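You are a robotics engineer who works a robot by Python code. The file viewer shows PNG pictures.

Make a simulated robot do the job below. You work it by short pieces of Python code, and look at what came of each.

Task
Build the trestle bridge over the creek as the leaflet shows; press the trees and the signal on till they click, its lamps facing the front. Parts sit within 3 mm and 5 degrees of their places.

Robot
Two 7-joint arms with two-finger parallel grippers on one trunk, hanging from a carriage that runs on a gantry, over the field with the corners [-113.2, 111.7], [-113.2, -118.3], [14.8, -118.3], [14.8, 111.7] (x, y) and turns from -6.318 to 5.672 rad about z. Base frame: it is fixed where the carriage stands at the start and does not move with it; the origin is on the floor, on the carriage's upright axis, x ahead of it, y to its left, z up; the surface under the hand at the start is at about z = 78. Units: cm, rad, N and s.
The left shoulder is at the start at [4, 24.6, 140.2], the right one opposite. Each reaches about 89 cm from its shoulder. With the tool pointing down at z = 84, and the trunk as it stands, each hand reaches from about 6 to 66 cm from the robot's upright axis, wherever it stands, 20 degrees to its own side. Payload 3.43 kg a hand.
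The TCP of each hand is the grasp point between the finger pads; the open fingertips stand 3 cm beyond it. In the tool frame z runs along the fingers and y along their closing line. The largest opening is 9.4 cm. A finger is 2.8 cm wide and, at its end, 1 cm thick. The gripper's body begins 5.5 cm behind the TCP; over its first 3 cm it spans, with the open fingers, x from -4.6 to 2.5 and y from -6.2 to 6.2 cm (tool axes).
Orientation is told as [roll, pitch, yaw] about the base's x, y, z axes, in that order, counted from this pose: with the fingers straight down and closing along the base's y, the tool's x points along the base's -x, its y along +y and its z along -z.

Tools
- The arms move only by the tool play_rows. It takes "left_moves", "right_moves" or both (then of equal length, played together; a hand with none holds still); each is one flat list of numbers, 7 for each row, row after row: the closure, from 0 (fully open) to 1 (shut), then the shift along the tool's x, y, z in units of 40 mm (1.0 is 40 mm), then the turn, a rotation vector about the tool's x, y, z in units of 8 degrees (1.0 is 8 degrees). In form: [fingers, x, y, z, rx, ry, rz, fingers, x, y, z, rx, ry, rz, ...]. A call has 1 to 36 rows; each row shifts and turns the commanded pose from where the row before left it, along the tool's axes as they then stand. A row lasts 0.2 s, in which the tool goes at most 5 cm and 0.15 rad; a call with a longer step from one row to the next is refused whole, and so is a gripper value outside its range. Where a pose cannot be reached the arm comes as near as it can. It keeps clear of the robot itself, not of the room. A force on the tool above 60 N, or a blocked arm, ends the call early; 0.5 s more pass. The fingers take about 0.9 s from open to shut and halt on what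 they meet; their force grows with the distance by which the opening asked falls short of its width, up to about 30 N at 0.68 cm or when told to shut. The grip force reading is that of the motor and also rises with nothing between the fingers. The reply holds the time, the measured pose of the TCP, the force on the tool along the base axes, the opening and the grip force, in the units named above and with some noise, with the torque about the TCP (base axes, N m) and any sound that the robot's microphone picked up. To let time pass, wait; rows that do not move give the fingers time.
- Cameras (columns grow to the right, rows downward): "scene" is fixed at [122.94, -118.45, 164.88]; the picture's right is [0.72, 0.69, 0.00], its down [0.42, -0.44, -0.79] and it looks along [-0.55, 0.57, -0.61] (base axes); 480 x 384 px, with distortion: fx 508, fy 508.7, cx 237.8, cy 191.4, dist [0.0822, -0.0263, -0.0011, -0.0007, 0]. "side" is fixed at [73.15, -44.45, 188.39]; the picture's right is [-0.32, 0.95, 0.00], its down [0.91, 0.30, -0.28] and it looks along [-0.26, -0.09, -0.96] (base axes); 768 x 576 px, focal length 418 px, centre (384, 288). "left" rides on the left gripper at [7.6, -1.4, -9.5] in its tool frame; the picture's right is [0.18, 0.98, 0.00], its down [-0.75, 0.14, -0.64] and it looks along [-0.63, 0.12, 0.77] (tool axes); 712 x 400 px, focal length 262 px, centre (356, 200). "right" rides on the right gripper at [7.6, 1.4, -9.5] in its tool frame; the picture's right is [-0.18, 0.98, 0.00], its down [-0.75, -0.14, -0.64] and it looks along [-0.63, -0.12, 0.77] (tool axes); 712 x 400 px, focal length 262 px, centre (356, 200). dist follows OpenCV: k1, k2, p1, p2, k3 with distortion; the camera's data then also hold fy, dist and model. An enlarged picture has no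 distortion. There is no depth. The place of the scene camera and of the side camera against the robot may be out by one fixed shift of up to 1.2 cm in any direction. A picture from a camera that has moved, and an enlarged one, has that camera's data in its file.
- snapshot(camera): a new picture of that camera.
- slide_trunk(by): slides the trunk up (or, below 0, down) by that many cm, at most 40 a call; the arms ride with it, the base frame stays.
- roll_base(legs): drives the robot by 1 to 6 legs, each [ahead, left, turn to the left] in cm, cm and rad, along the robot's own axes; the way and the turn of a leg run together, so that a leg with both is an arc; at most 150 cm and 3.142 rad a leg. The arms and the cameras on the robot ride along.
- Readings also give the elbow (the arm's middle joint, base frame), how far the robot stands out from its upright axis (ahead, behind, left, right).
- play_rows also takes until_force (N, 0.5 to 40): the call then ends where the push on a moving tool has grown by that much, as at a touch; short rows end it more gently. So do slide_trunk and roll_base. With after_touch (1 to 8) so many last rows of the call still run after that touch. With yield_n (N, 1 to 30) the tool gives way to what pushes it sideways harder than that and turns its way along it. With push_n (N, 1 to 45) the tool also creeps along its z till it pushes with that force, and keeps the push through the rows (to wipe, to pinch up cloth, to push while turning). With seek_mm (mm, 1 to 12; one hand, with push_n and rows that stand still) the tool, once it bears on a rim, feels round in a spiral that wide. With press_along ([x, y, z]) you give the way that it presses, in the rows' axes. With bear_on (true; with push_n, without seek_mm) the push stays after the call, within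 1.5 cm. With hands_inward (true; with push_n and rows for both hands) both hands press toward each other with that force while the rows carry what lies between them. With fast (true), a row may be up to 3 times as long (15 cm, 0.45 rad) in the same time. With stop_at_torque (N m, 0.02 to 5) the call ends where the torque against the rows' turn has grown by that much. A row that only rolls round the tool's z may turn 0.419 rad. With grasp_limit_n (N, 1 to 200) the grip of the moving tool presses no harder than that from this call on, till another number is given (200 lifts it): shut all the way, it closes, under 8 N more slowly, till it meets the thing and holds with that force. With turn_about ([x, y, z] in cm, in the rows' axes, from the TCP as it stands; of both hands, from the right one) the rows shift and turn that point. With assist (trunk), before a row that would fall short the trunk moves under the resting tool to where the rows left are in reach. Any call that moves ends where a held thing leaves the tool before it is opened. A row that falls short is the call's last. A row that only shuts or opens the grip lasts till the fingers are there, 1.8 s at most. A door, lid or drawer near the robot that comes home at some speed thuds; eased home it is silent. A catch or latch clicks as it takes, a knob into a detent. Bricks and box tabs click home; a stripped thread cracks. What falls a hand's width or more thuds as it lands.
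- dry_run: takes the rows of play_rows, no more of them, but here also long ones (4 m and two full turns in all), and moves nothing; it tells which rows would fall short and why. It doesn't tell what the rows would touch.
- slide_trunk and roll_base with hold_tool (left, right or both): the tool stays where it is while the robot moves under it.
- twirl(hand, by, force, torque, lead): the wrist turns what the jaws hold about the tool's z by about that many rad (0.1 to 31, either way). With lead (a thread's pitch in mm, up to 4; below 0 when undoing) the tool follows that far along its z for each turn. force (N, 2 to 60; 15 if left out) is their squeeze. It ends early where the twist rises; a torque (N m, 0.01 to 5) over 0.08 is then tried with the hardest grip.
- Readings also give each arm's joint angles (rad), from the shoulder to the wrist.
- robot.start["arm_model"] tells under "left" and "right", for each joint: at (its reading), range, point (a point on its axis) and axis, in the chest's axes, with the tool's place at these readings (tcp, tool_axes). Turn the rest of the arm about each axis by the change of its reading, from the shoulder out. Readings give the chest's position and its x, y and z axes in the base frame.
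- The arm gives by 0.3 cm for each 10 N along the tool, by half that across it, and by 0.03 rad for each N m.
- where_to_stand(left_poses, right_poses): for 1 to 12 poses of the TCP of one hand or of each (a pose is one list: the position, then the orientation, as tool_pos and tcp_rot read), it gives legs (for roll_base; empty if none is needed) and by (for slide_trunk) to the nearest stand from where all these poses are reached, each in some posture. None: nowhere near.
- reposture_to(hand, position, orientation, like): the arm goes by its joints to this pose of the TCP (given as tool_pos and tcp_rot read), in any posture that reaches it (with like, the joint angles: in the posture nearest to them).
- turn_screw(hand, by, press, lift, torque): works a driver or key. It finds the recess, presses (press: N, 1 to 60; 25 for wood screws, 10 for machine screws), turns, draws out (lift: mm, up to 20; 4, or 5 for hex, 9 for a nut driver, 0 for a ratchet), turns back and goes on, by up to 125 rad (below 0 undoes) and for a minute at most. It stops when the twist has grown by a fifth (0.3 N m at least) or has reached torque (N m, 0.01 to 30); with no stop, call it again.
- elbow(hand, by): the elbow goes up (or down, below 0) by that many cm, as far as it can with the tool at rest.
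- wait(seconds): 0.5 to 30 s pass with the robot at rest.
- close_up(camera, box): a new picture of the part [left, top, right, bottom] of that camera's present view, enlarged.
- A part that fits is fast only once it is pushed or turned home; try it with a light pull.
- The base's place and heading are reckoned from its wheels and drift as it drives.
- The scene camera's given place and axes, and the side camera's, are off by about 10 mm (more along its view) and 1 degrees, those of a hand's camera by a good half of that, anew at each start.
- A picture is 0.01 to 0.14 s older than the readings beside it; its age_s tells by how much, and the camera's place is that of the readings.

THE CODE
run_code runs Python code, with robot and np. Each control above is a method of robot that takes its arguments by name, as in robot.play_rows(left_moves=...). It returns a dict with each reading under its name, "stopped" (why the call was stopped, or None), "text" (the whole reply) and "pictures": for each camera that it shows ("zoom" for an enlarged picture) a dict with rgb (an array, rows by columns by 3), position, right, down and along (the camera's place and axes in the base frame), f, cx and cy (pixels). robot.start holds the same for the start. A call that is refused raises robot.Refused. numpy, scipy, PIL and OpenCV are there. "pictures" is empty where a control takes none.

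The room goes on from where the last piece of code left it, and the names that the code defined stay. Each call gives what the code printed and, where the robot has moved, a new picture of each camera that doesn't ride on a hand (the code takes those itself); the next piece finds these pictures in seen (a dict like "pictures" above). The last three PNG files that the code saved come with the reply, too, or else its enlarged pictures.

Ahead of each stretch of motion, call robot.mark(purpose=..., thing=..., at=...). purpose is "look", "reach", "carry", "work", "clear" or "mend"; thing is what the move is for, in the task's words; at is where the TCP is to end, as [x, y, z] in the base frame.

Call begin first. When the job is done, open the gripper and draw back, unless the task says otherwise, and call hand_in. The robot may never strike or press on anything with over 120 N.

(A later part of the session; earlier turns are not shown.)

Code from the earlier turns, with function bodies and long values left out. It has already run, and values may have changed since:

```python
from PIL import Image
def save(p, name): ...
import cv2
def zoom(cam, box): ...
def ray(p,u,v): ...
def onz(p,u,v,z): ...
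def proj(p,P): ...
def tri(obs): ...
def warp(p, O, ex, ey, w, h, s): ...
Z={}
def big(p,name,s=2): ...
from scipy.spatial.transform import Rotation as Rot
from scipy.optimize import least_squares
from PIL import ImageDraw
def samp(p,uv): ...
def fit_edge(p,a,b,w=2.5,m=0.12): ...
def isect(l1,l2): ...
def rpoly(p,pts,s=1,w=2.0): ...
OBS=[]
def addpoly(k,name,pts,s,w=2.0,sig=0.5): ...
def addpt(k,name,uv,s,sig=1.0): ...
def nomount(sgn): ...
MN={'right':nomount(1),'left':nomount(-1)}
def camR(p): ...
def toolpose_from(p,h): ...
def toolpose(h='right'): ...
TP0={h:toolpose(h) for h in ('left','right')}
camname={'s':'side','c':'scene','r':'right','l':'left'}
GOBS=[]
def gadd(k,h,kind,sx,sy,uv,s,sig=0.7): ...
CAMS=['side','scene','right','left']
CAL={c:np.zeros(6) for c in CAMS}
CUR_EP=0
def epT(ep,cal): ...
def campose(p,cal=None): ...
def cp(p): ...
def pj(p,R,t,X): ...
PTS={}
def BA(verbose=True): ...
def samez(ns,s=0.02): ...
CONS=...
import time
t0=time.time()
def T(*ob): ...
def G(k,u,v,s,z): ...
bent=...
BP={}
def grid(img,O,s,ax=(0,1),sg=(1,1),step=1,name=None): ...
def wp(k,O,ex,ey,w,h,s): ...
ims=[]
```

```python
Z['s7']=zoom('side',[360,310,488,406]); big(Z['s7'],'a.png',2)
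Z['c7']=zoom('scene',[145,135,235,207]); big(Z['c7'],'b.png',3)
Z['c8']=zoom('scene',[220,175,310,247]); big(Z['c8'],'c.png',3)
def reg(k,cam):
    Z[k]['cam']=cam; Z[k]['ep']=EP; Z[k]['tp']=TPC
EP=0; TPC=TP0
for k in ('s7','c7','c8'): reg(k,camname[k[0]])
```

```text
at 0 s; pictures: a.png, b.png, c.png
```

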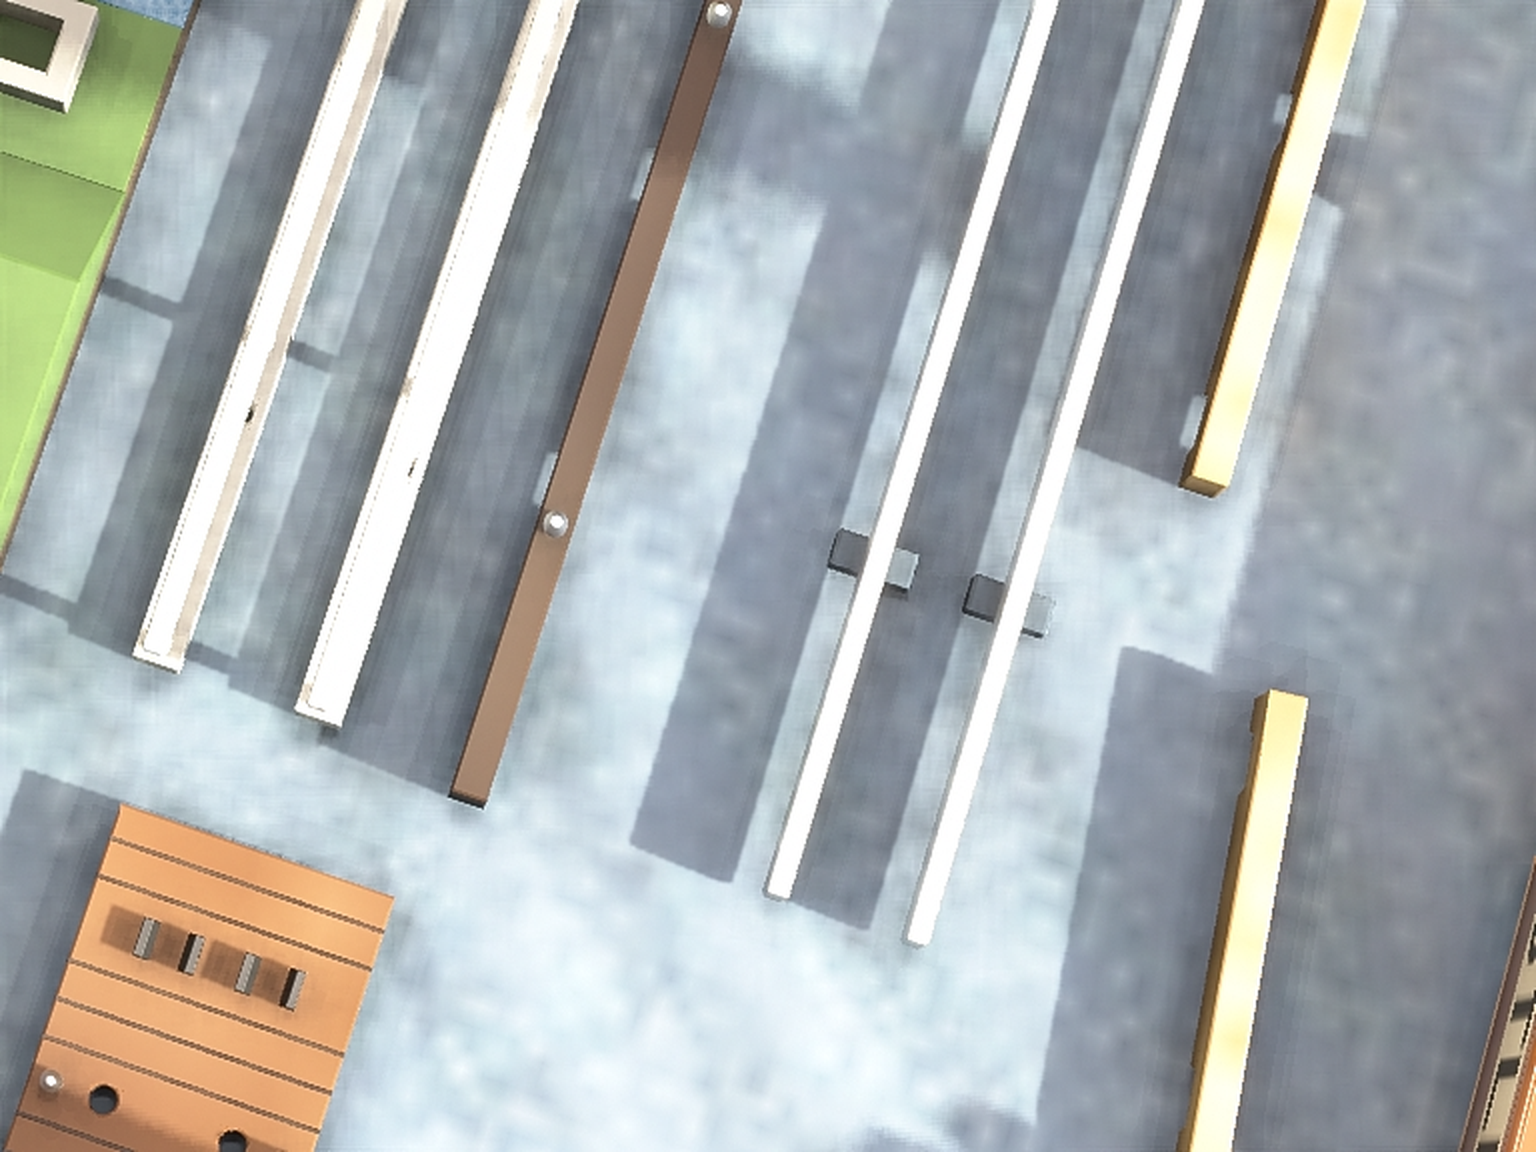

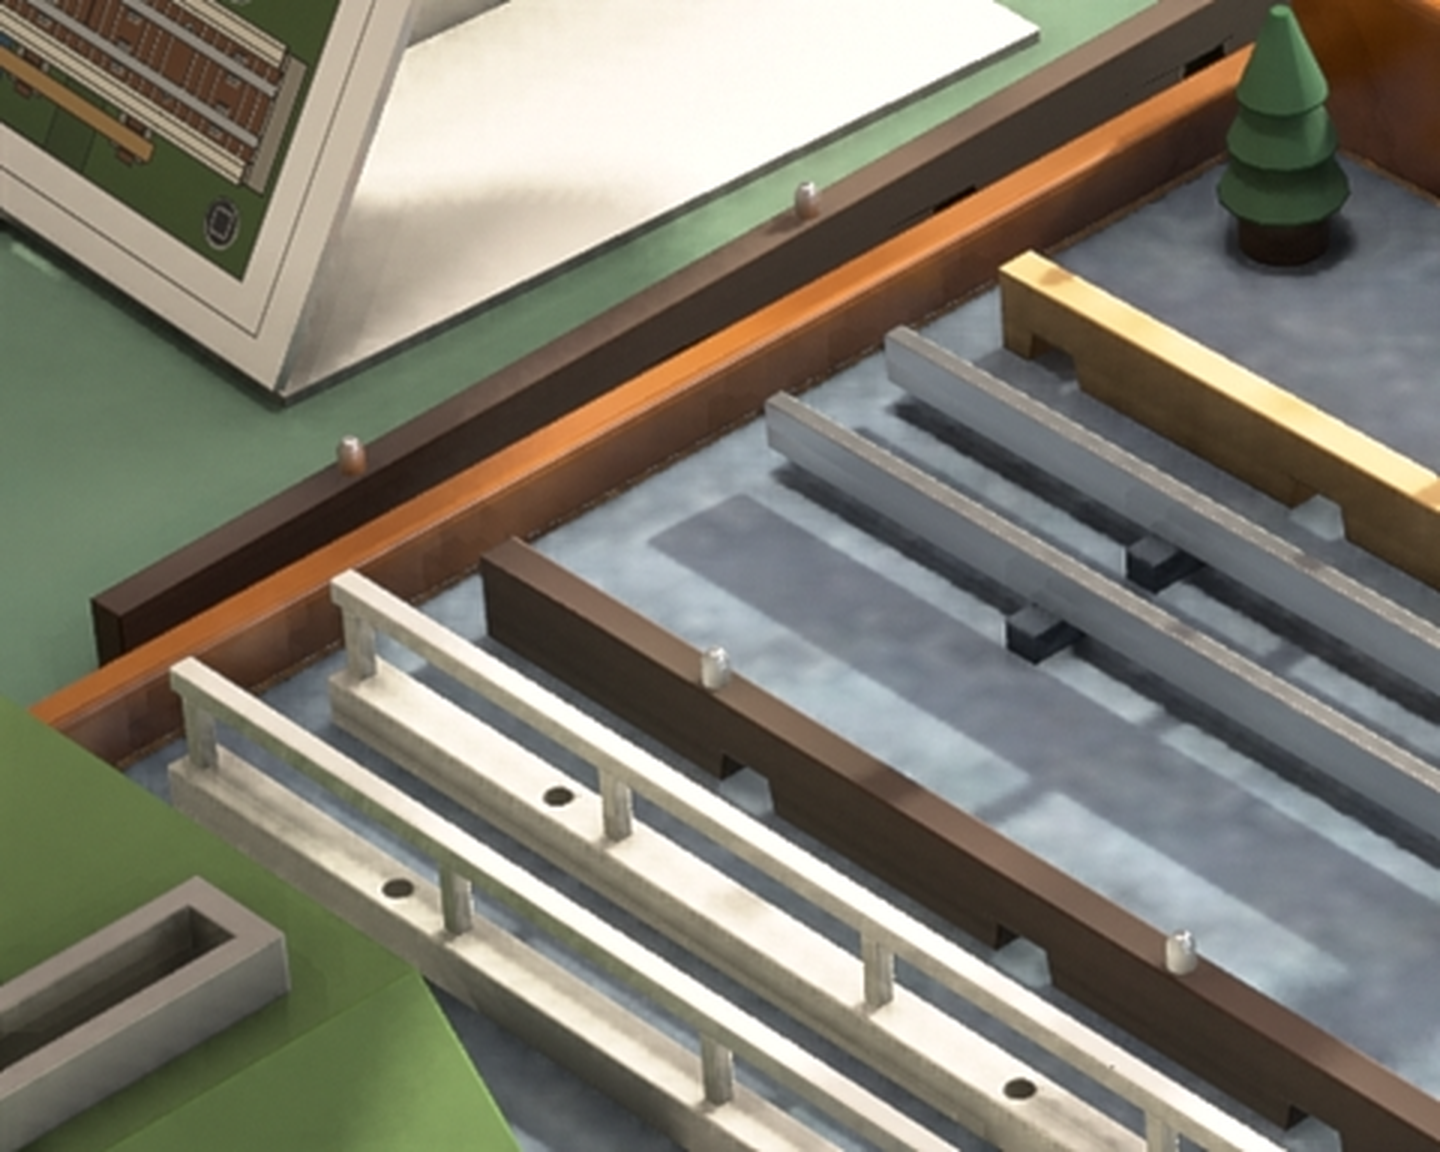

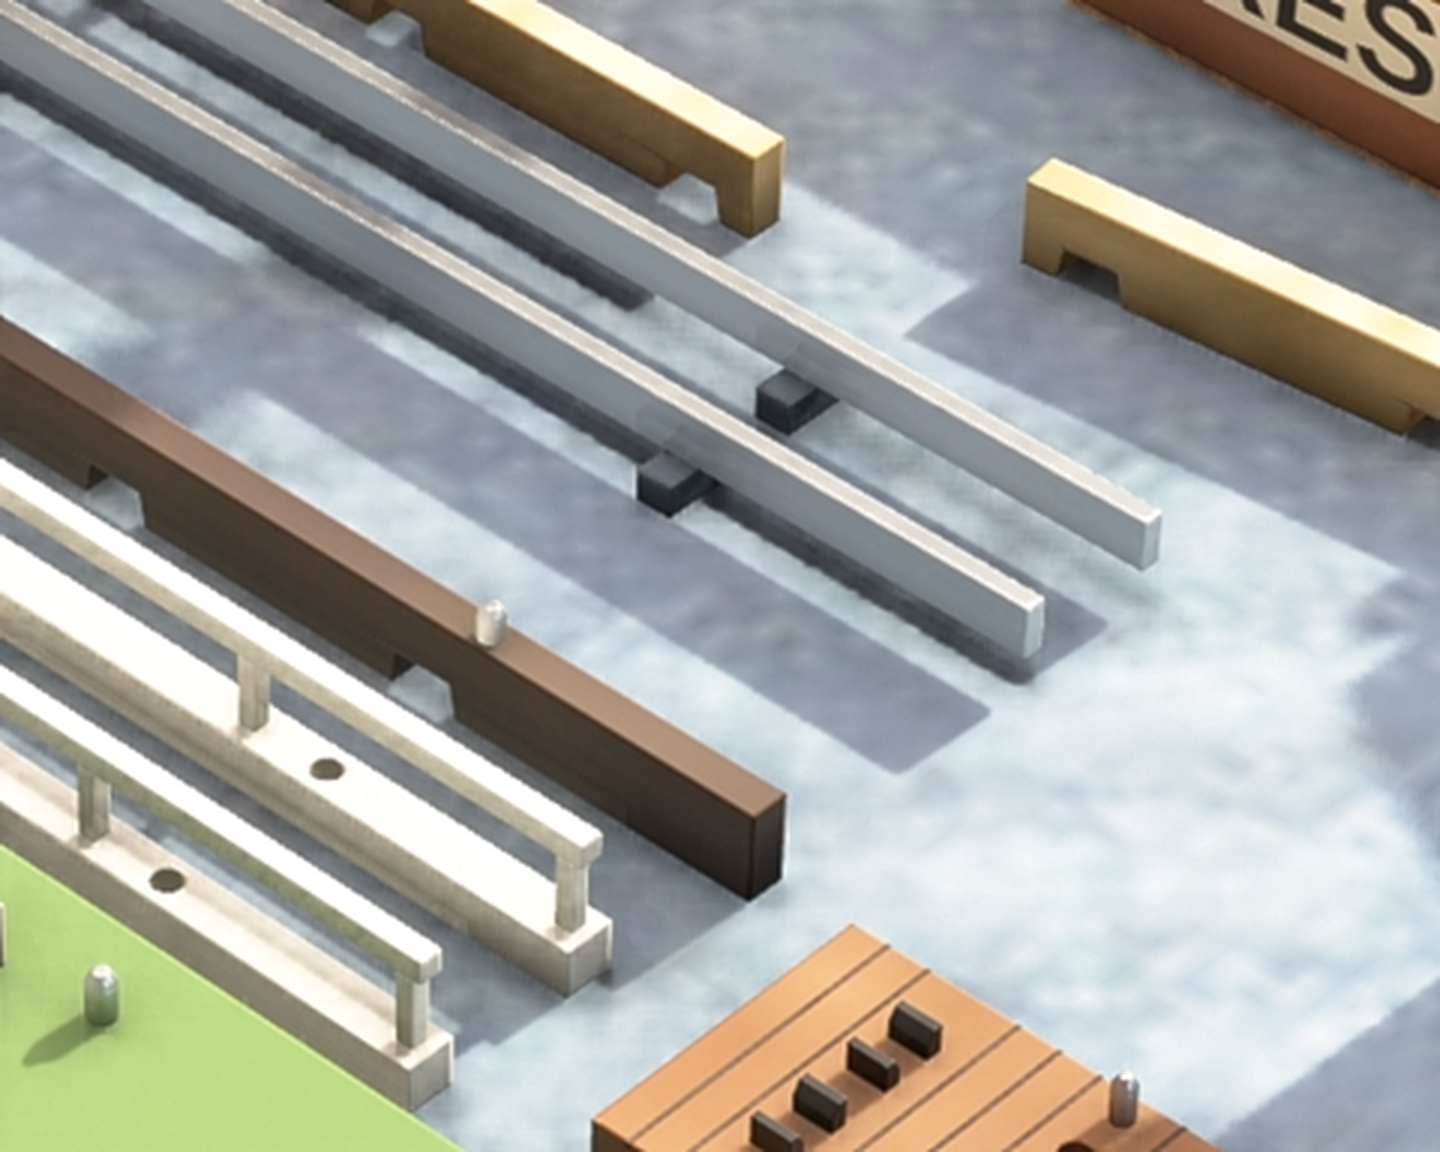

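```python
M={
'str1 -x':[(('s3',362,254,2),('c7',481,557,3)),(('s3',387,261,2),('c7',515,538,3))],
'str1 +x':[(('s7',451,790,2),('c8',752,815,3)),(('s7',486,801,2),('c8',787,793,3))],
'str1 pegs':[(('s3',314,438,2),('c7',714,649,3)),(('s3',191,825,2),('c7',1181,932,3)),(('s7',555,521,2),('c8',491,602,3))],
'str2 -y':[(('s3',253,59,2),('c7',92,599,3)),(('s3',246,82,2),('c7',120,617,3))],
'str2 +y':[(('s3',1445,393,2),('c4',533,181,3)),(('s3',1440,417,2),('c4',559,196,3))],
'str2 pegs':[(('s3',449,115,2),('c7',350,438,3)),(('s3',843,226,2),('c7',806,184,3)),(('s3',1244,340,2),('c4',344,269,3))],
'girt1 -x':[(('s3',802,391,2),('c4',121,588,3)),(('s3',827,398,2),('c4',150,570,3))],
'girt1 +x':[(('s7',1190,477,2),('c8',754,158,3)),(('s7',1225,487,2),('c8',784,139,3))],
'girt2 -x':[(('s7',1269,689,2),('c8',1027,181,3)),(('s7',1308,696,2),('c8',1053,158,3))],
'girt2 +x':[(('s5',581,933,2),('c1',866,192,3)),(('s5',621,942,2),('c1',889,168,3))],
'rail1':[(('s3',600,329,2),('c7',775,397,3)),(('s7',777,896,2),('c8',1035,602,3))],
'rail2':[(('s3',703,362,2),('c7',895,331,3)),(('s7',917,943,2),('c8',1153,514,3))],
'hr1 top':[(('s3',136,168,2),('c7',180,662,3)),(('s7',156,651,2),('c8',430,956,3))],
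'hr2 top':[(('s3',258,207,2),('c7',341,575,3)),(('s7',320,708,2),('c8',592,839,3))],
'hr1 base+x':[(('s7',133,655,2),('c8',415,1072,3)),(('s7',181,670,2),('c8',454,1041,3))],
'hr2 base+x':[(('s7',295,709,2),('c8',569,956,3)),(('s7',341,725,2),('c8',612,924,3))],
'D3 pegs':[(('s6',1105,540,2),('c5',769,291,3)),(('s6',1339,622,2),('c5',925,167,3))],
'D3 holes':[(('s6',1158,559,2),('c5',803,294,3)),(('s6',1288,605,2),('c5',890,225,3))],
'D3 chairs':[(('s6',1202,398,2),('c5',675,203,3)),(('s6',1249,413,2),('c5',706,177,3)),(('s6',1303,433,2),('c5',744,150,3)),(('s6',1351,449,2),('c5',775,124,3))],
'A1 seat':[(('s5',216,491,2),('c3',648,825,3)),(('s5',258,813,2),('c3',984,892,3)),(('s5',230,603,2),('c3',767,849,3)),(('s5',244,700,2),('c3',868,870,3))],
'trayback':[(('s3',1193,424,2),('c4',440,243,3))],
}
for k,v in M.items(): print(k,[ (list(a),round(e,1)) for a,e in (T(*o) for o in v)].__repr__().replace('np.float64',''))
print('hr holes',[list(G('c7',*uv,3,80.4)) for uv in [(398,888),(558,796),(1019,1088)]],[list(G('c8',*uv,3,80.4)) for uv in [(167,880),(327,769)]])
ims=[]
for n in ('T2','SG'):
    c=PTS[n]; d=np.array(Z['c4']['position'])-c; d[2]=0; d/=np.linalg.norm(d); ex=np.array([-d[1],d[0],0]); O=c-ex*2.5; O[2]=94
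    ims.append(np.array(grid(wp('c4',O,ex,[0,0,-1],5,16,70),[-2.5,0,94],70,(0,2),(1,-1))))
Image.fromarray(np.hstack(ims)).save('a.png')
```

```text
str1 -x [([(28.51), (-44.64), (81.28)], 0.2), ([(28.54), (-43.89), (81.34)], 0.3)]
str1 +x [([(63.41), (-44.72), (81.37)], 0.5), ([(63.42), (-43.94), (81.34)], 0.3)]
str1 pegs [([(34.48), (-44.36), (82.1)], 0.4), ([(46.03), (-44.35), (82.08)], 0.4), ([(57.55), (-44.36), (82.06)], 0.2)]
str2 -y [([(23.23), (-49.35), (80.16)], 0.5), ([(23.98), (-49.32), (80.13)], 0.4)]
str2 +y [([(22.54), (-14.6), (80.5)], 0.4), ([(23.25), (-14.56), (80.42)], 0.4)]
str2 pegs [([(23.47), (-43.48), (80.89)], 0.3), ([(23.23), (-31.96), (80.98)], 0.5), ([(23.05), (-20.48), (81.15)], 1.0)]
girt1 -x [([(28.58), (-31.87), (81.43)], 0.8), ([(28.6), (-31.16), (81.52)], 0.6)]
girt1 +x [([(52.34), (-31.99), (81.48)], 0.5), ([(52.32), (-31.22), (81.47)], 0.0)]
girt2 -x [([(56.08), (-29.23), (81.44)], 0.1), ([(55.97), (-28.41), (81.44)], 0.4)]
girt2 +x [([(79.69), (-26.93), (81.37)], 1.2), ([(79.62), (-26.14), (81.42)], 0.3)]
rail1 [([(28.61), (-37.67), (81.38)], 0.0), ([(63.31), (-37.71), (81.38)], 0.7)]
rail2 [([(28.65), (-34.69), (81.42)], 0.2), ([(63.31), (-34.71), (81.44)], 0.6)]
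hr1 top [([(28.55), (-51.39), (82.51)], 0.1), ([(62.76), (-51.37), (82.38)], 0.4)]
hr2 top [([(28.6), (-47.8), (82.54)], 0.4), ([(62.79), (-47.78), (82.45)], 0.3)]
hr1 base+x [([(62.87), (-51.88), (80.43)], 1.2), ([(62.79), (-50.85), (80.32)], 0.1)]
hr2 base+x [([(62.82), (-48.31), (80.41)], 0.5), ([(62.81), (-47.3), (80.41)], 0.2)]
D3 pegs [([(71.54), (-50.66), (81.79)], 0.1), ([(71.54), (-45.66), (81.81)], 0.5)]
D3 holes [([(71.55), (-49.55), (80.93)], 0.1), ([(71.56), (-46.75), (80.92)], 0.2)]
D3 chairs [([(68.25), (-49.72), (81.41)], 0.2), ([(68.22), (-48.71), (81.43)], 0.3), ([(68.25), (-47.54), (81.42)], 0.3), ([(68.23), (-46.51), (81.45)], 0.5)]
A1 seat [([(74.1), (-36.67), (88.67)], 0.7), ([(79.13), (-34.32), (88.74)], 0.6), ([(75.89), (-35.84), (88.69)], 0.7), ([(77.39), (-35.11), (88.67)], 0.1)]
trayback [([(27.22), (-21.93), (84.09)], 1.2)]
hr holes [[np.float64(33.95), np.float64(-51.27), np.float64(80.4)], [np.float64(33.93), np.float64(-47.65), np.float64(80.4)], [np.float64(45.52), np.float64(-47.68), np.float64(80.4)]] [[np.float64(57.15), np.float64(-51.33), np.float64(80.4)], [np.float64(57.14), np.float64(-47.71), np.float64(80.4)]]
at 0 s; pictures: a.png
```

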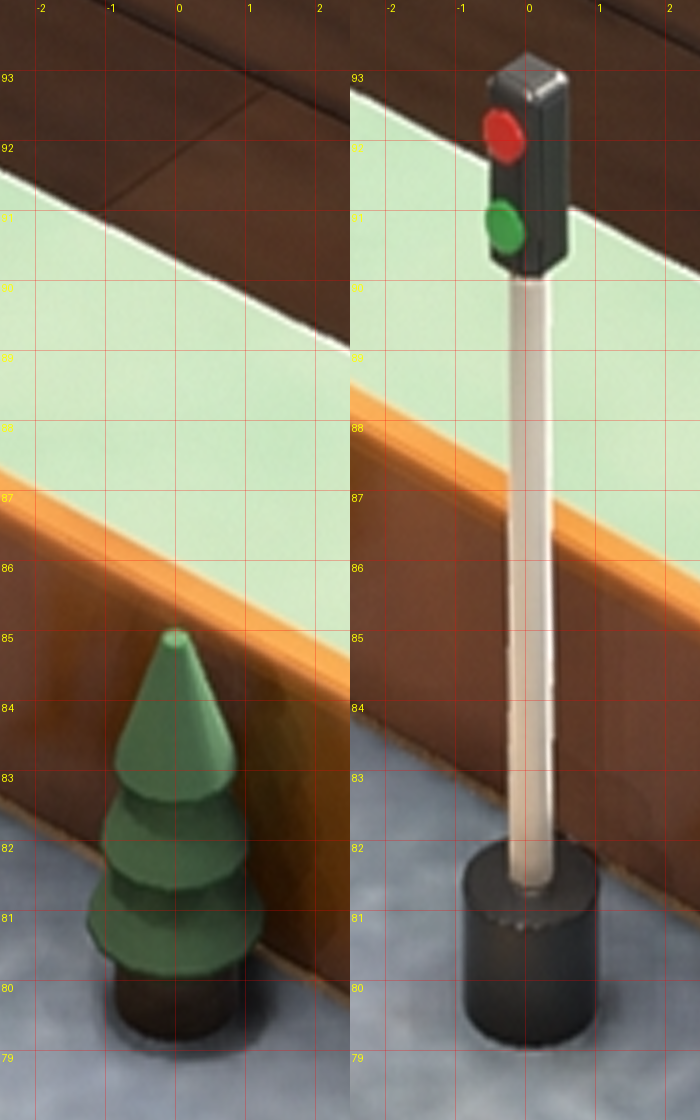

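```python
AM=robot.start['arm_model']
def fk(h,q,full=False):
    m=AM[h]; R=np.eye(3); t=np.zeros(3); pts=[];axs=[]
    for i in range(7):
        p=np.array(m['point'][i]); a=np.array(m['axis'][i]); a=a/np.linalg.norm(a)
        pts.append(R@p+t); axs.append(R@a)
        Ri=Rot.from_rotvec(a*(q[i]-m['at'][i])).as_matrix(); t=R@(p-Ri@p)+t; R=R@Ri
    P=R@np.array(m['tcp'])+t; RT=R@np.array(m['tool_axes']).T
    return (P,RT,np.array(pts),np.array(axs)) if full else (P,RT)
R0=np.diag([-1.,1,-1])
def Rz(a): return Rot.from_rotvec([0,0,a]).as_matrix()
def RT(yaw,roll=0,pitch=0): return Rot.from_euler('xyz',[roll,pitch,yaw]).as_matrix()@R0
def ik(h,P,R,q0):
    rg=np.array(AM[h]['range']); q=np.array(q0,float); mid=rg.mean(1); half=(rg[:,1]-rg[:,0])/2
    for it in range(80):
        p,r,pts,axs=fk(h,q,True); e=np.r_[(P-p)/30,Rot.from_matrix(R@r.T).as_rotvec()]
        J=np.vstack([np.cross(axs,p-pts).T/30,axs.T]); Jp=J.T@np.linalg.inv(J@J.T+1e-3*np.eye(6))
        u=(q-mid)/half; dq=Jp@e+(np.eye(7)-Jp@J)@(-0.15*u**5)*(it<60)
        dq*=min(1,0.3/ (np.abs(dq).max()+1e-9)); q=np.clip(q+dq,rg[:,0],rg[:,1])
    return q,np.linalg.norm(e),np.minimum(q-rg[:,0],rg[:,1]-q).min()
hp=np.pi/2
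POS=[[87.7,-41.6,92,0,0,hp],[87.7,-29.4,89.5,0,0,hp],[87.7,-41.6,108,0,0,hp],[76,-65.3,83,0,0,0],[70,-18,89,0,0,1.0],[23.2,-32,82,0,0,hp],[30,-25.8,83,0,0,0],[31,-61.4,96,0,0,0],[64.8,-66.2,98,0,0,hp],[37.3,-61.4,106,0,0,hp],[46,-38,83,0,0,0],[34.5,-66,87,0,0,0]]
print(robot.where_to_stand(right_poses=POS)['text'])
q0=AM['right']['at']
for stand in [(14.5,-20,0.0,130),(14.5,-20,0.4,135),(14.5,-25,0.6,135),(14.5,-30,0.8,138),(14.5,-35,1.0,140),(14.5,-15,0.8,138),(14.5,-45,1.3,140),(14.5,-25,1.1,140),(14.5,-5,0.5,135),(14.5,0,0.8,135)]:
    Rb=Rz(stand[2]); tb=np.array([stand[0],stand[1],stand[3]]); o=[]
    for p in POS:
        q,e,m=ik('right',Rb.T@(np.array(p[:3])-tb),Rb.T@RT(p[5]),q0); o.append('X' if e>0.01 else f'{m:.2f}/{q[3]:.1f}')
    print(stand,o)
print('walls')
print('back inner floor',G('s3',1114,456,2,79.58),G('s3',936,1150,2,79.58),G('s5',733,1150,2,79.58),'top inner',T(('s3',1166,411,2),('c4',413,259,3)))
print('left inner floor',G('s3',10,118,2,79.58),G('s3',1114,456,2,79.58))
print('front',G('s6',388,20,2,79.58),G('s6',2,1008,2,79.58))
O=[75.9,-72,83]
grid(wp('c5',[81.67,-72,83],[0,1,0],[0,0,-1],14,5,100),[81.67,-72,83],100,(1,2),(1,-1),0.5,'a.png')
Z['c9']=zoom('scene',[250,310,330,374]); reg('c9','scene'); big(Z['c9'],'b.png',2)
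Z['s8']=zoom('side',[245,405,341,477]); reg('s8','side'); big(Z['s8'],'c.png',1.5)
```

```text
legs: [[14.51, -15.0, 0.0], [0.0, 0.0, 1.047]]
by: -10.0
(14.5, -20, 0.0, 130) ['X', 'X', 'X', 'X', 'X', '0.13/2.3', 'X', 'X', '0.18/1.6', 'X', 'X', '0.10/2.2']
(14.5, -20, 0.4, 135) ['X', 'X', '0.02/1.1', 'X', 'X', '0.27/2.2', 'X', 'X', '0.01/1.6', 'X', 'X', '0.05/2.1']
(14.5, -25, 0.6, 135) ['X', 'X', '0.24/1.4', '0.47/1.1', 'X', '0.31/2.2', 'X', 'X', 'X', 'X', '0.28/2.2', '0.03/2.1']
(14.5, -30, 0.8, 138) ['X', 'X', '0.44/1.5', '0.38/1.2', 'X', '0.45/2.1', 'X', 'X', 'X', 'X', '0.34/2.1', '0.01/2.1']
(14.5, -35, 1.0, 140) ['X', 'X', '0.02/1.5', '0.28/1.2', 'X', '0.56/2.0', 'X', 'X', 'X', 'X', '0.40/2.1', 'X']
(14.5, -15, 0.8, 138) ['X', 'X', 'X', '0.36/0.5', 'X', '0.41/2.1', '0.29/2.2', 'X', 'X', 'X', '0.21/2.1', '0.13/1.6']
(14.5, -45, 1.3, 140) ['0.33/1.3', 'X', 'X', '0.21/1.3', 'X', 'X', 'X', '0.04/2.4', 'X', 'X', '0.38/2.1', 'X']
(14.5, -25, 1.1, 140) ['0.25/1.2', 'X', 'X', '0.29/0.8', 'X', '0.45/2.0', '0.39/2.1', 'X', 'X', 'X', '0.08/2.1', 'X']
(14.5, -5, 0.5, 135) ['X', 'X', '0.25/1.1', '0.22/0.3', 'X', 'X', '0.17/2.3', 'X', '0.00/1.1', 'X', '0.21/2.1', '0.07/1.5']
(14.5, 0, 0.8, 135) ['0.38/0.7', '0.01/1.2', 'X', 'X', '0.27/1.9', 'X', 'X', 'X', 'X', 'X', '0.14/1.9', '0.07/1.0']
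walls
back inner floor [ 26.94 -22.78  79.58] [ 47.63 -22.73  79.58] [ 82.69 -22.69  79.58] top inner (array([ 27.12, -22.65,  84.02]), 0.0)
left inner floor [ 27.   -55.49  79.58] [ 26.94 -22.78  79.58]
front [ 66.28 -68.81  79.58] [ 87.24 -68.88  79.58]
at 0 s; pictures: scene, side, a.png, b.png, c.png
```

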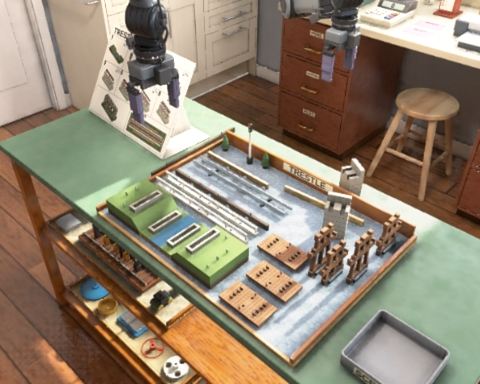

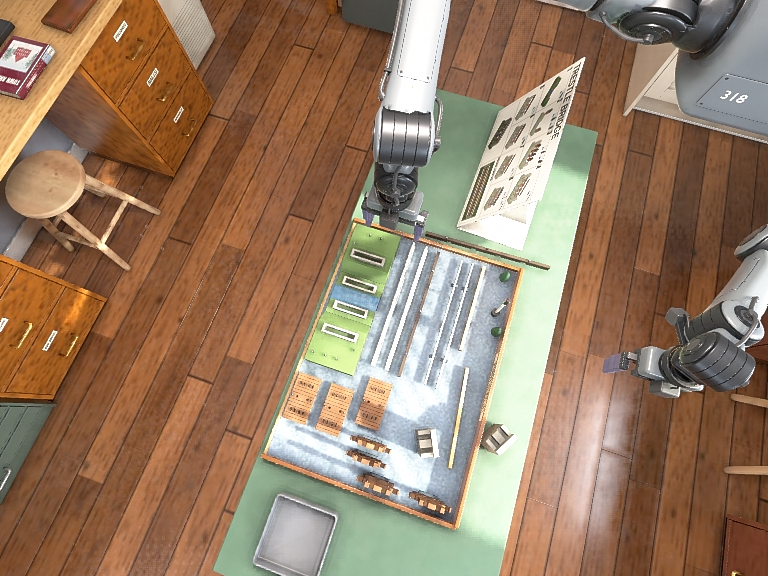

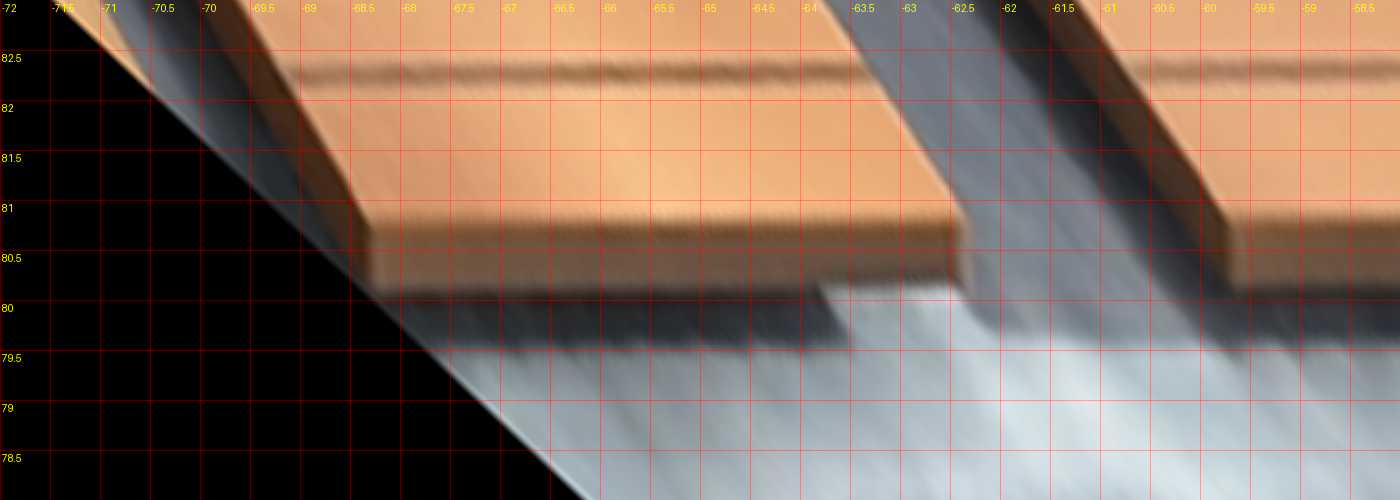

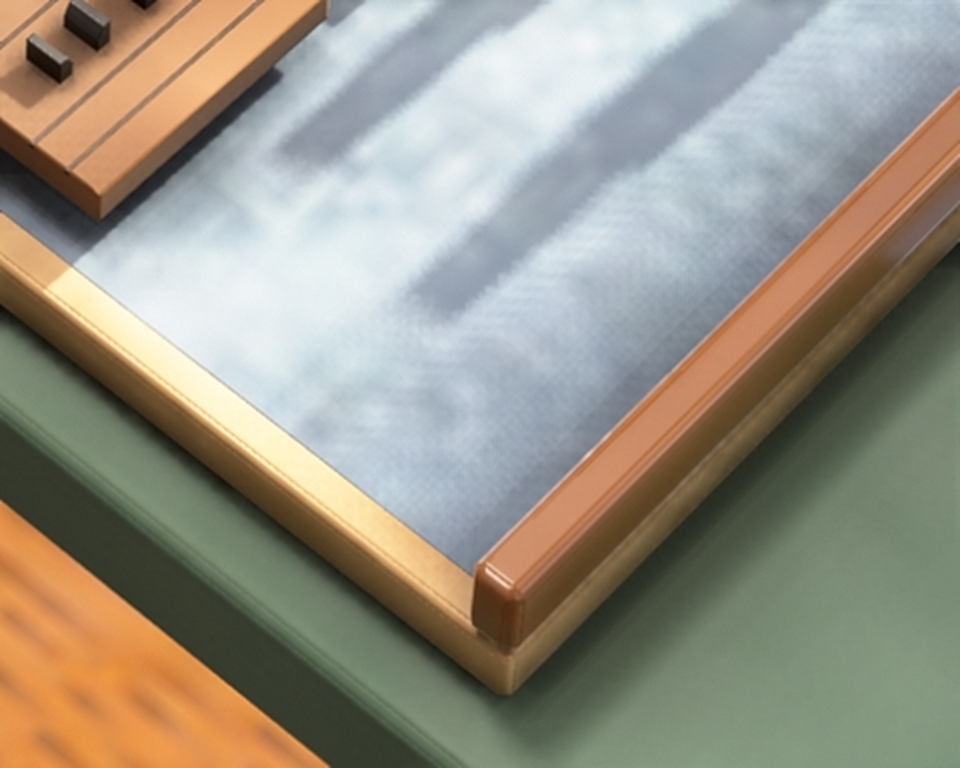

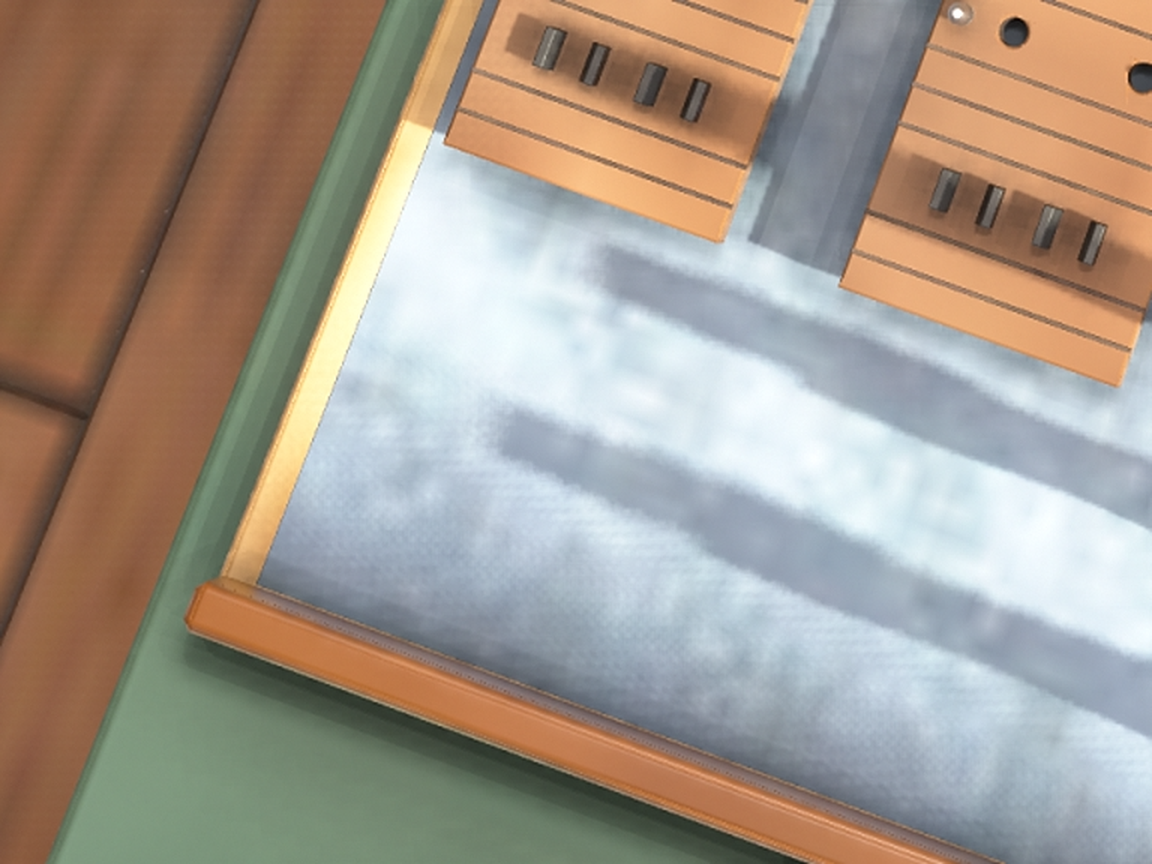

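```python
def rodr(a,th):
    K=np.array([[0,-a[2],a[1]],[a[2],0,-a[0]],[-a[1],a[0],0]]); return np.eye(3)+np.sin(th)*K+(1-np.cos(th))*K@K
_A={h:(np.array(AM[h]['point']),np.array(AM[h]['axis'])/np.linalg.norm(AM[h]['axis'],axis=1)[:,None],np.array(AM[h]['at']),np.array(AM[h]['tcp']),np.array(AM[h]['tool_axes']).T,np.array(AM[h]['range'])) for h in AM}
def fk(h,q,full=False):
    p0,a0,at,tcp,ta,rg=_A[h]; R=np.eye(3); t=np.zeros(3); pts=np.zeros((7,3)); axs=np.zeros((7,3))
    for i in range(7):
        pts[i]=R@p0[i]+t; axs[i]=R@a0[i]; Ri=rodr(a0[i],q[i]-at[i]); t=R@(p0[i]-Ri@p0[i])+t; R=R@Ri
    return (R@tcp+t,R@ta,pts,axs) if full else (R@tcp+t,R@ta)
def ik5(h,P,q0):
    rg=_A[h][5][:6]; mid=rg.mean(1); half=(rg[:,1]-rg[:,0])/2
    def f(q):
        p,r,pts,axs=fk(h,np.r_[q,0],True); u=(q-mid)/half
        return np.r_[(p-P),30*(r[:,2]-[0,0,-1]),0.3*u**4]
    def j(q):
        p,r,pts,axs=fk(h,np.r_[q,0],True); u=(q-mid)/half
        return np.vstack([np.cross(axs,p-pts).T[:,:6],30*np.cross(axs,r[:,2]).T[:,:6],np.diag(1.2*u**3/half)])
    r=least_squares(f,np.clip(q0[:6],rg[:,0]+.01,rg[:,1]-.01),jac=j,bounds=(rg[:,0],rg[:,1]),max_nfev=60); q=r.x
    return q,np.linalg.norm(r.fun[:6]),np.minimum(q-rg[:,0],rg[:,1]-q).min()
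seeds=[np.array(AM['right']['at']),np.array([0.3,0.8,0.0,1.5,-0.6,-1.2,0]),np.array([0.3,0.8,0.0,1.5,-0.6,1.2,0])]
t0=time.time()
for stand in [(14.5,-15,1.047,130),(14.5,-15,1.047,140),(14.5,-15,0.7,135),(14.5,-5,0.8,135),(14.5,-25,0.9,140),(14.5,-20,0.6,130),(14.5,-30,1.2,142),(14.5,-15,1.3,140)]:
    Rb=Rz(stand[2]); tb=np.array([stand[0],stand[1],stand[3]]); o=[]
    for p in POS:
        rs=[ik5('right',Rb.T@(np.array(p[:3])-tb),s) for s in seeds]; q,e,m=max(rs,key=lambda r:r[2]-5*max(0,r[1]-0.1)); o.append('X' if e>0.2 else f'{m:.2f}')
    print(stand,o)
print(time.time()-t0)
Z['g6']=zoom('side',[560,0,768,156]); big(Z['g6'],'a.png',1)
```

```text
(14.5, -15, 1.047, 130) ['0.59', '0.68', '0.37', '0.64', '0.41', '0.22', '0.06', 'X', '0.34', 'X', '0.16', '0.15']
(14.5, -15, 1.047, 140) ['0.89', '0.70', '0.54', '0.51', '0.65', '0.44', '0.38', '0.15', '0.50', '0.00', '0.46', '0.36']
(14.5, -15, 0.7, 135) ['0.24', '0.38', '0.49', '0.94', '0.37', '0.29', '0.20', '0.31', '0.46', '0.16', '0.27', '0.63']
(14.5, -5, 0.8, 135) ['0.45', '0.43', '0.56', '0.34', '0.48', '0.38', '0.22', '0.17', '0.09', '0.07', '0.39', '0.37']
(14.5, -25, 0.9, 140) ['0.50', '0.46', '0.61', '1.02', '0.44', '0.49', '0.43', '0.29', '0.56', '0.05', '0.38', '0.59']
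(14.5, -20, 0.6, 130) ['0.13', '0.31', '0.30', '0.61', '0.33', '0.11', '0.10', '0.01', '0.44', 'X', '0.14', '0.31']
(14.5, -30, 1.2, 142) ['0.90', '0.66', '0.54', '0.75', '0.57', '0.58', '0.50', '0.16', '0.66', '0.00', '0.43', '0.40']
(14.5, -15, 1.3, 140) ['0.80', '0.87', '0.36', 'X', '0.56', '0.34', '0.44', '0.07', '0.15', 'X', '0.56', '0.23']
12.64332389831543
at 0 s; pictures: a.png
```

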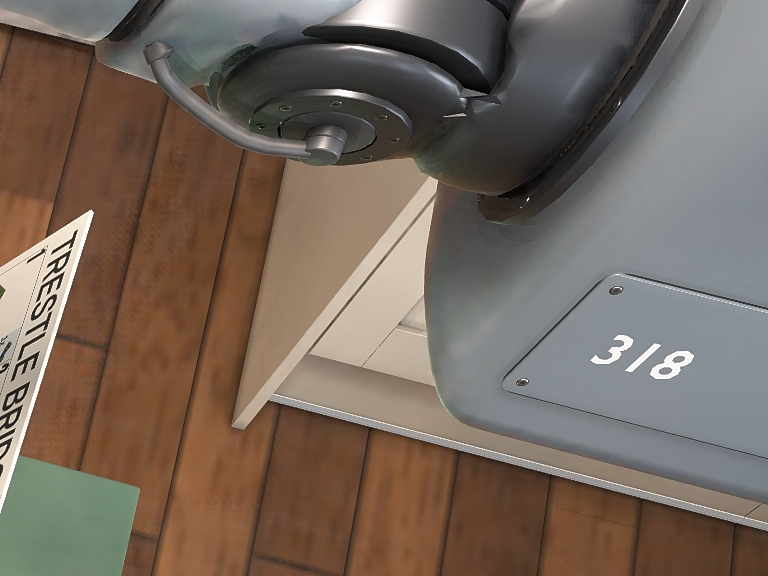

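```python
POS[9]=[37.3,-61.4,100,0,0,hp]; POS[2]=[87.7,-41.6,102,0,0,hp]; POS.append([48,-61.4,101,0,0,0])
for stand in [(14.5,-20,0.8,146),(14.5,-25,0.9,148),(14.5,-15,0.9,147),(14.5,-20,0.7,143),(14.5,-30,0.8,146),(14.5,-20,1.0,150),(14.5,-10,0.8,145),(14.5,-25,0.8,141)]:
    Rb=Rz(stand[2]); tb=np.array([stand[0],stand[1],stand[3]]); o=[];el=[]
    for p in POS:
        rs=[ik5('right',Rb.T@(np.array(p[:3])-tb),s) for s in seeds]; q,e,m=max(rs,key=lambda r:r[2]-5*max(0,r[1]-0.1)); o.append('X' if e>0.2 else f'{m:.2f}/{q[3]:.1f}')
        el.append(np.round(Rb@fk('right',np.r_[q,0],True)[2][3]+tb).astype(int).tolist())
    print(stand,' '.join(o))
print(el)
```

```text
(14.5, -20, 0.8, 146) 0.61/0.9 0.64/0.8 0.39/1.2 0.62/0.7 0.51/1.5 0.66/1.9 0.59/1.9 0.49/2.0 0.73/1.6 0.37/2.1 0.60/1.9 0.66/1.7 0.41/2.1
(14.5, -25, 0.9, 148) 0.62/0.9 0.68/0.8 0.46/1.2 0.74/0.8 0.53/1.4 0.75/1.8 0.69/1.8 0.49/2.0 0.78/1.7 0.36/2.2 0.66/1.8 0.65/1.7 0.38/2.1
(14.5, -15, 0.9, 147) 0.68/0.9 0.65/0.9 0.58/1.2 X 0.62/1.6 0.73/1.8 0.60/1.9 0.42/1.8 0.77/1.4 0.46/1.9 0.67/1.8 0.54/1.4 0.62/1.9
(14.5, -20, 0.7, 143) 0.53/0.9 0.60/0.8 0.17/1.3 0.75/0.8 0.45/1.5 0.54/2.0 0.50/2.0 0.35/2.2 0.65/1.7 0.25/2.3 0.52/2.0 0.70/1.8 0.31/2.2
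(14.5, -30, 0.8, 146) 0.60/0.9 0.62/0.7 0.22/1.4 0.93/1.0 0.53/1.3 0.71/1.8 0.73/1.8 0.28/2.2 0.66/1.9 0.15/2.4 0.63/1.9 0.62/1.9 0.19/2.3
(14.5, -20, 1.0, 150) 0.77/0.9 0.70/0.8 0.77/1.2 X 0.67/1.5 0.84/1.7 0.73/1.8 0.43/1.8 0.74/1.4 0.46/1.9 0.75/1.8 0.56/1.3 0.61/1.9
(14.5, -10, 0.8, 145) 0.61/0.8 0.63/0.8 0.42/1.1 X 0.59/1.6 0.66/1.9 0.53/2.0 0.44/1.7 0.82/1.3 0.50/1.9 0.64/1.9 0.55/1.3 0.68/1.8
(14.5, -25, 0.8, 141) 0.46/1.1 0.52/1.0 0.22/1.4 1.06/1.1 0.43/1.5 0.51/2.0 0.49/2.0 0.24/2.3 0.56/1.9 0.13/2.4 0.43/2.1 0.58/1.9 0.18/2.3
[[66, -52, 134], [55, -39, 114], [67, -49, 148], [60, -62, 133], [67, -42, 130], [43, -57, 113], [49, -53, 113], [56, -65, 136], [59, -61, 152], [60, -62, 145], [57, -61, 127], [55, -65, 134], [60, -58, 153]]
at 0 s; pictures: none, as the robot has not moved
```

```python
def onplane(p,u,v,P0,n):
    o,d=ray(p,u,v); return o+d*((np.array(P0)-o)@n)/(d@n)
t,R=TP0['right']
for uv in [(128,549),(1259,419),(3,775),(1407,655)]:
    X=onplane(cp(Z['r4']),uv[0]/2,uv[1]/2,t+R@[2.33,0,0],R[:,0]); print('rail',R.T@(X-t))
ims=[]
for xx in (-2.35,-1.35):
    O=t+R@[xx,-8,-12]
    ims.append(np.array(grid(wp('g3',O,R[:,1],R[:,2],16,16,48),[0,-8,-12],48,(1,2),(1,1))))
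Image.fromarray(np.hstack(ims)).save('a.png')
O=t+R@[1.35,-8,-6]
grid(wp('r4',O,R[:,1],R[:,2],16,10,80),[0,-8,-6],80,(1,2),(1,1),0.5,'b.png')
O=t+R@[-2.35,-8,-14]
grid(wp('g4',O,R[:,1],R[:,2],16,18,60),[0,-8,-14],60,(1,2),(1,1),1,'c.png')
```

```text
rail [ 2.33  -4.695 -5.764]
rail [ 2.33   4.705 -5.857]
rail [ 2.33  -4.671 -7.66 ]
rail [ 2.33   4.662 -7.737]
at 0 s; pictures: a.png, b.png, c.png
```

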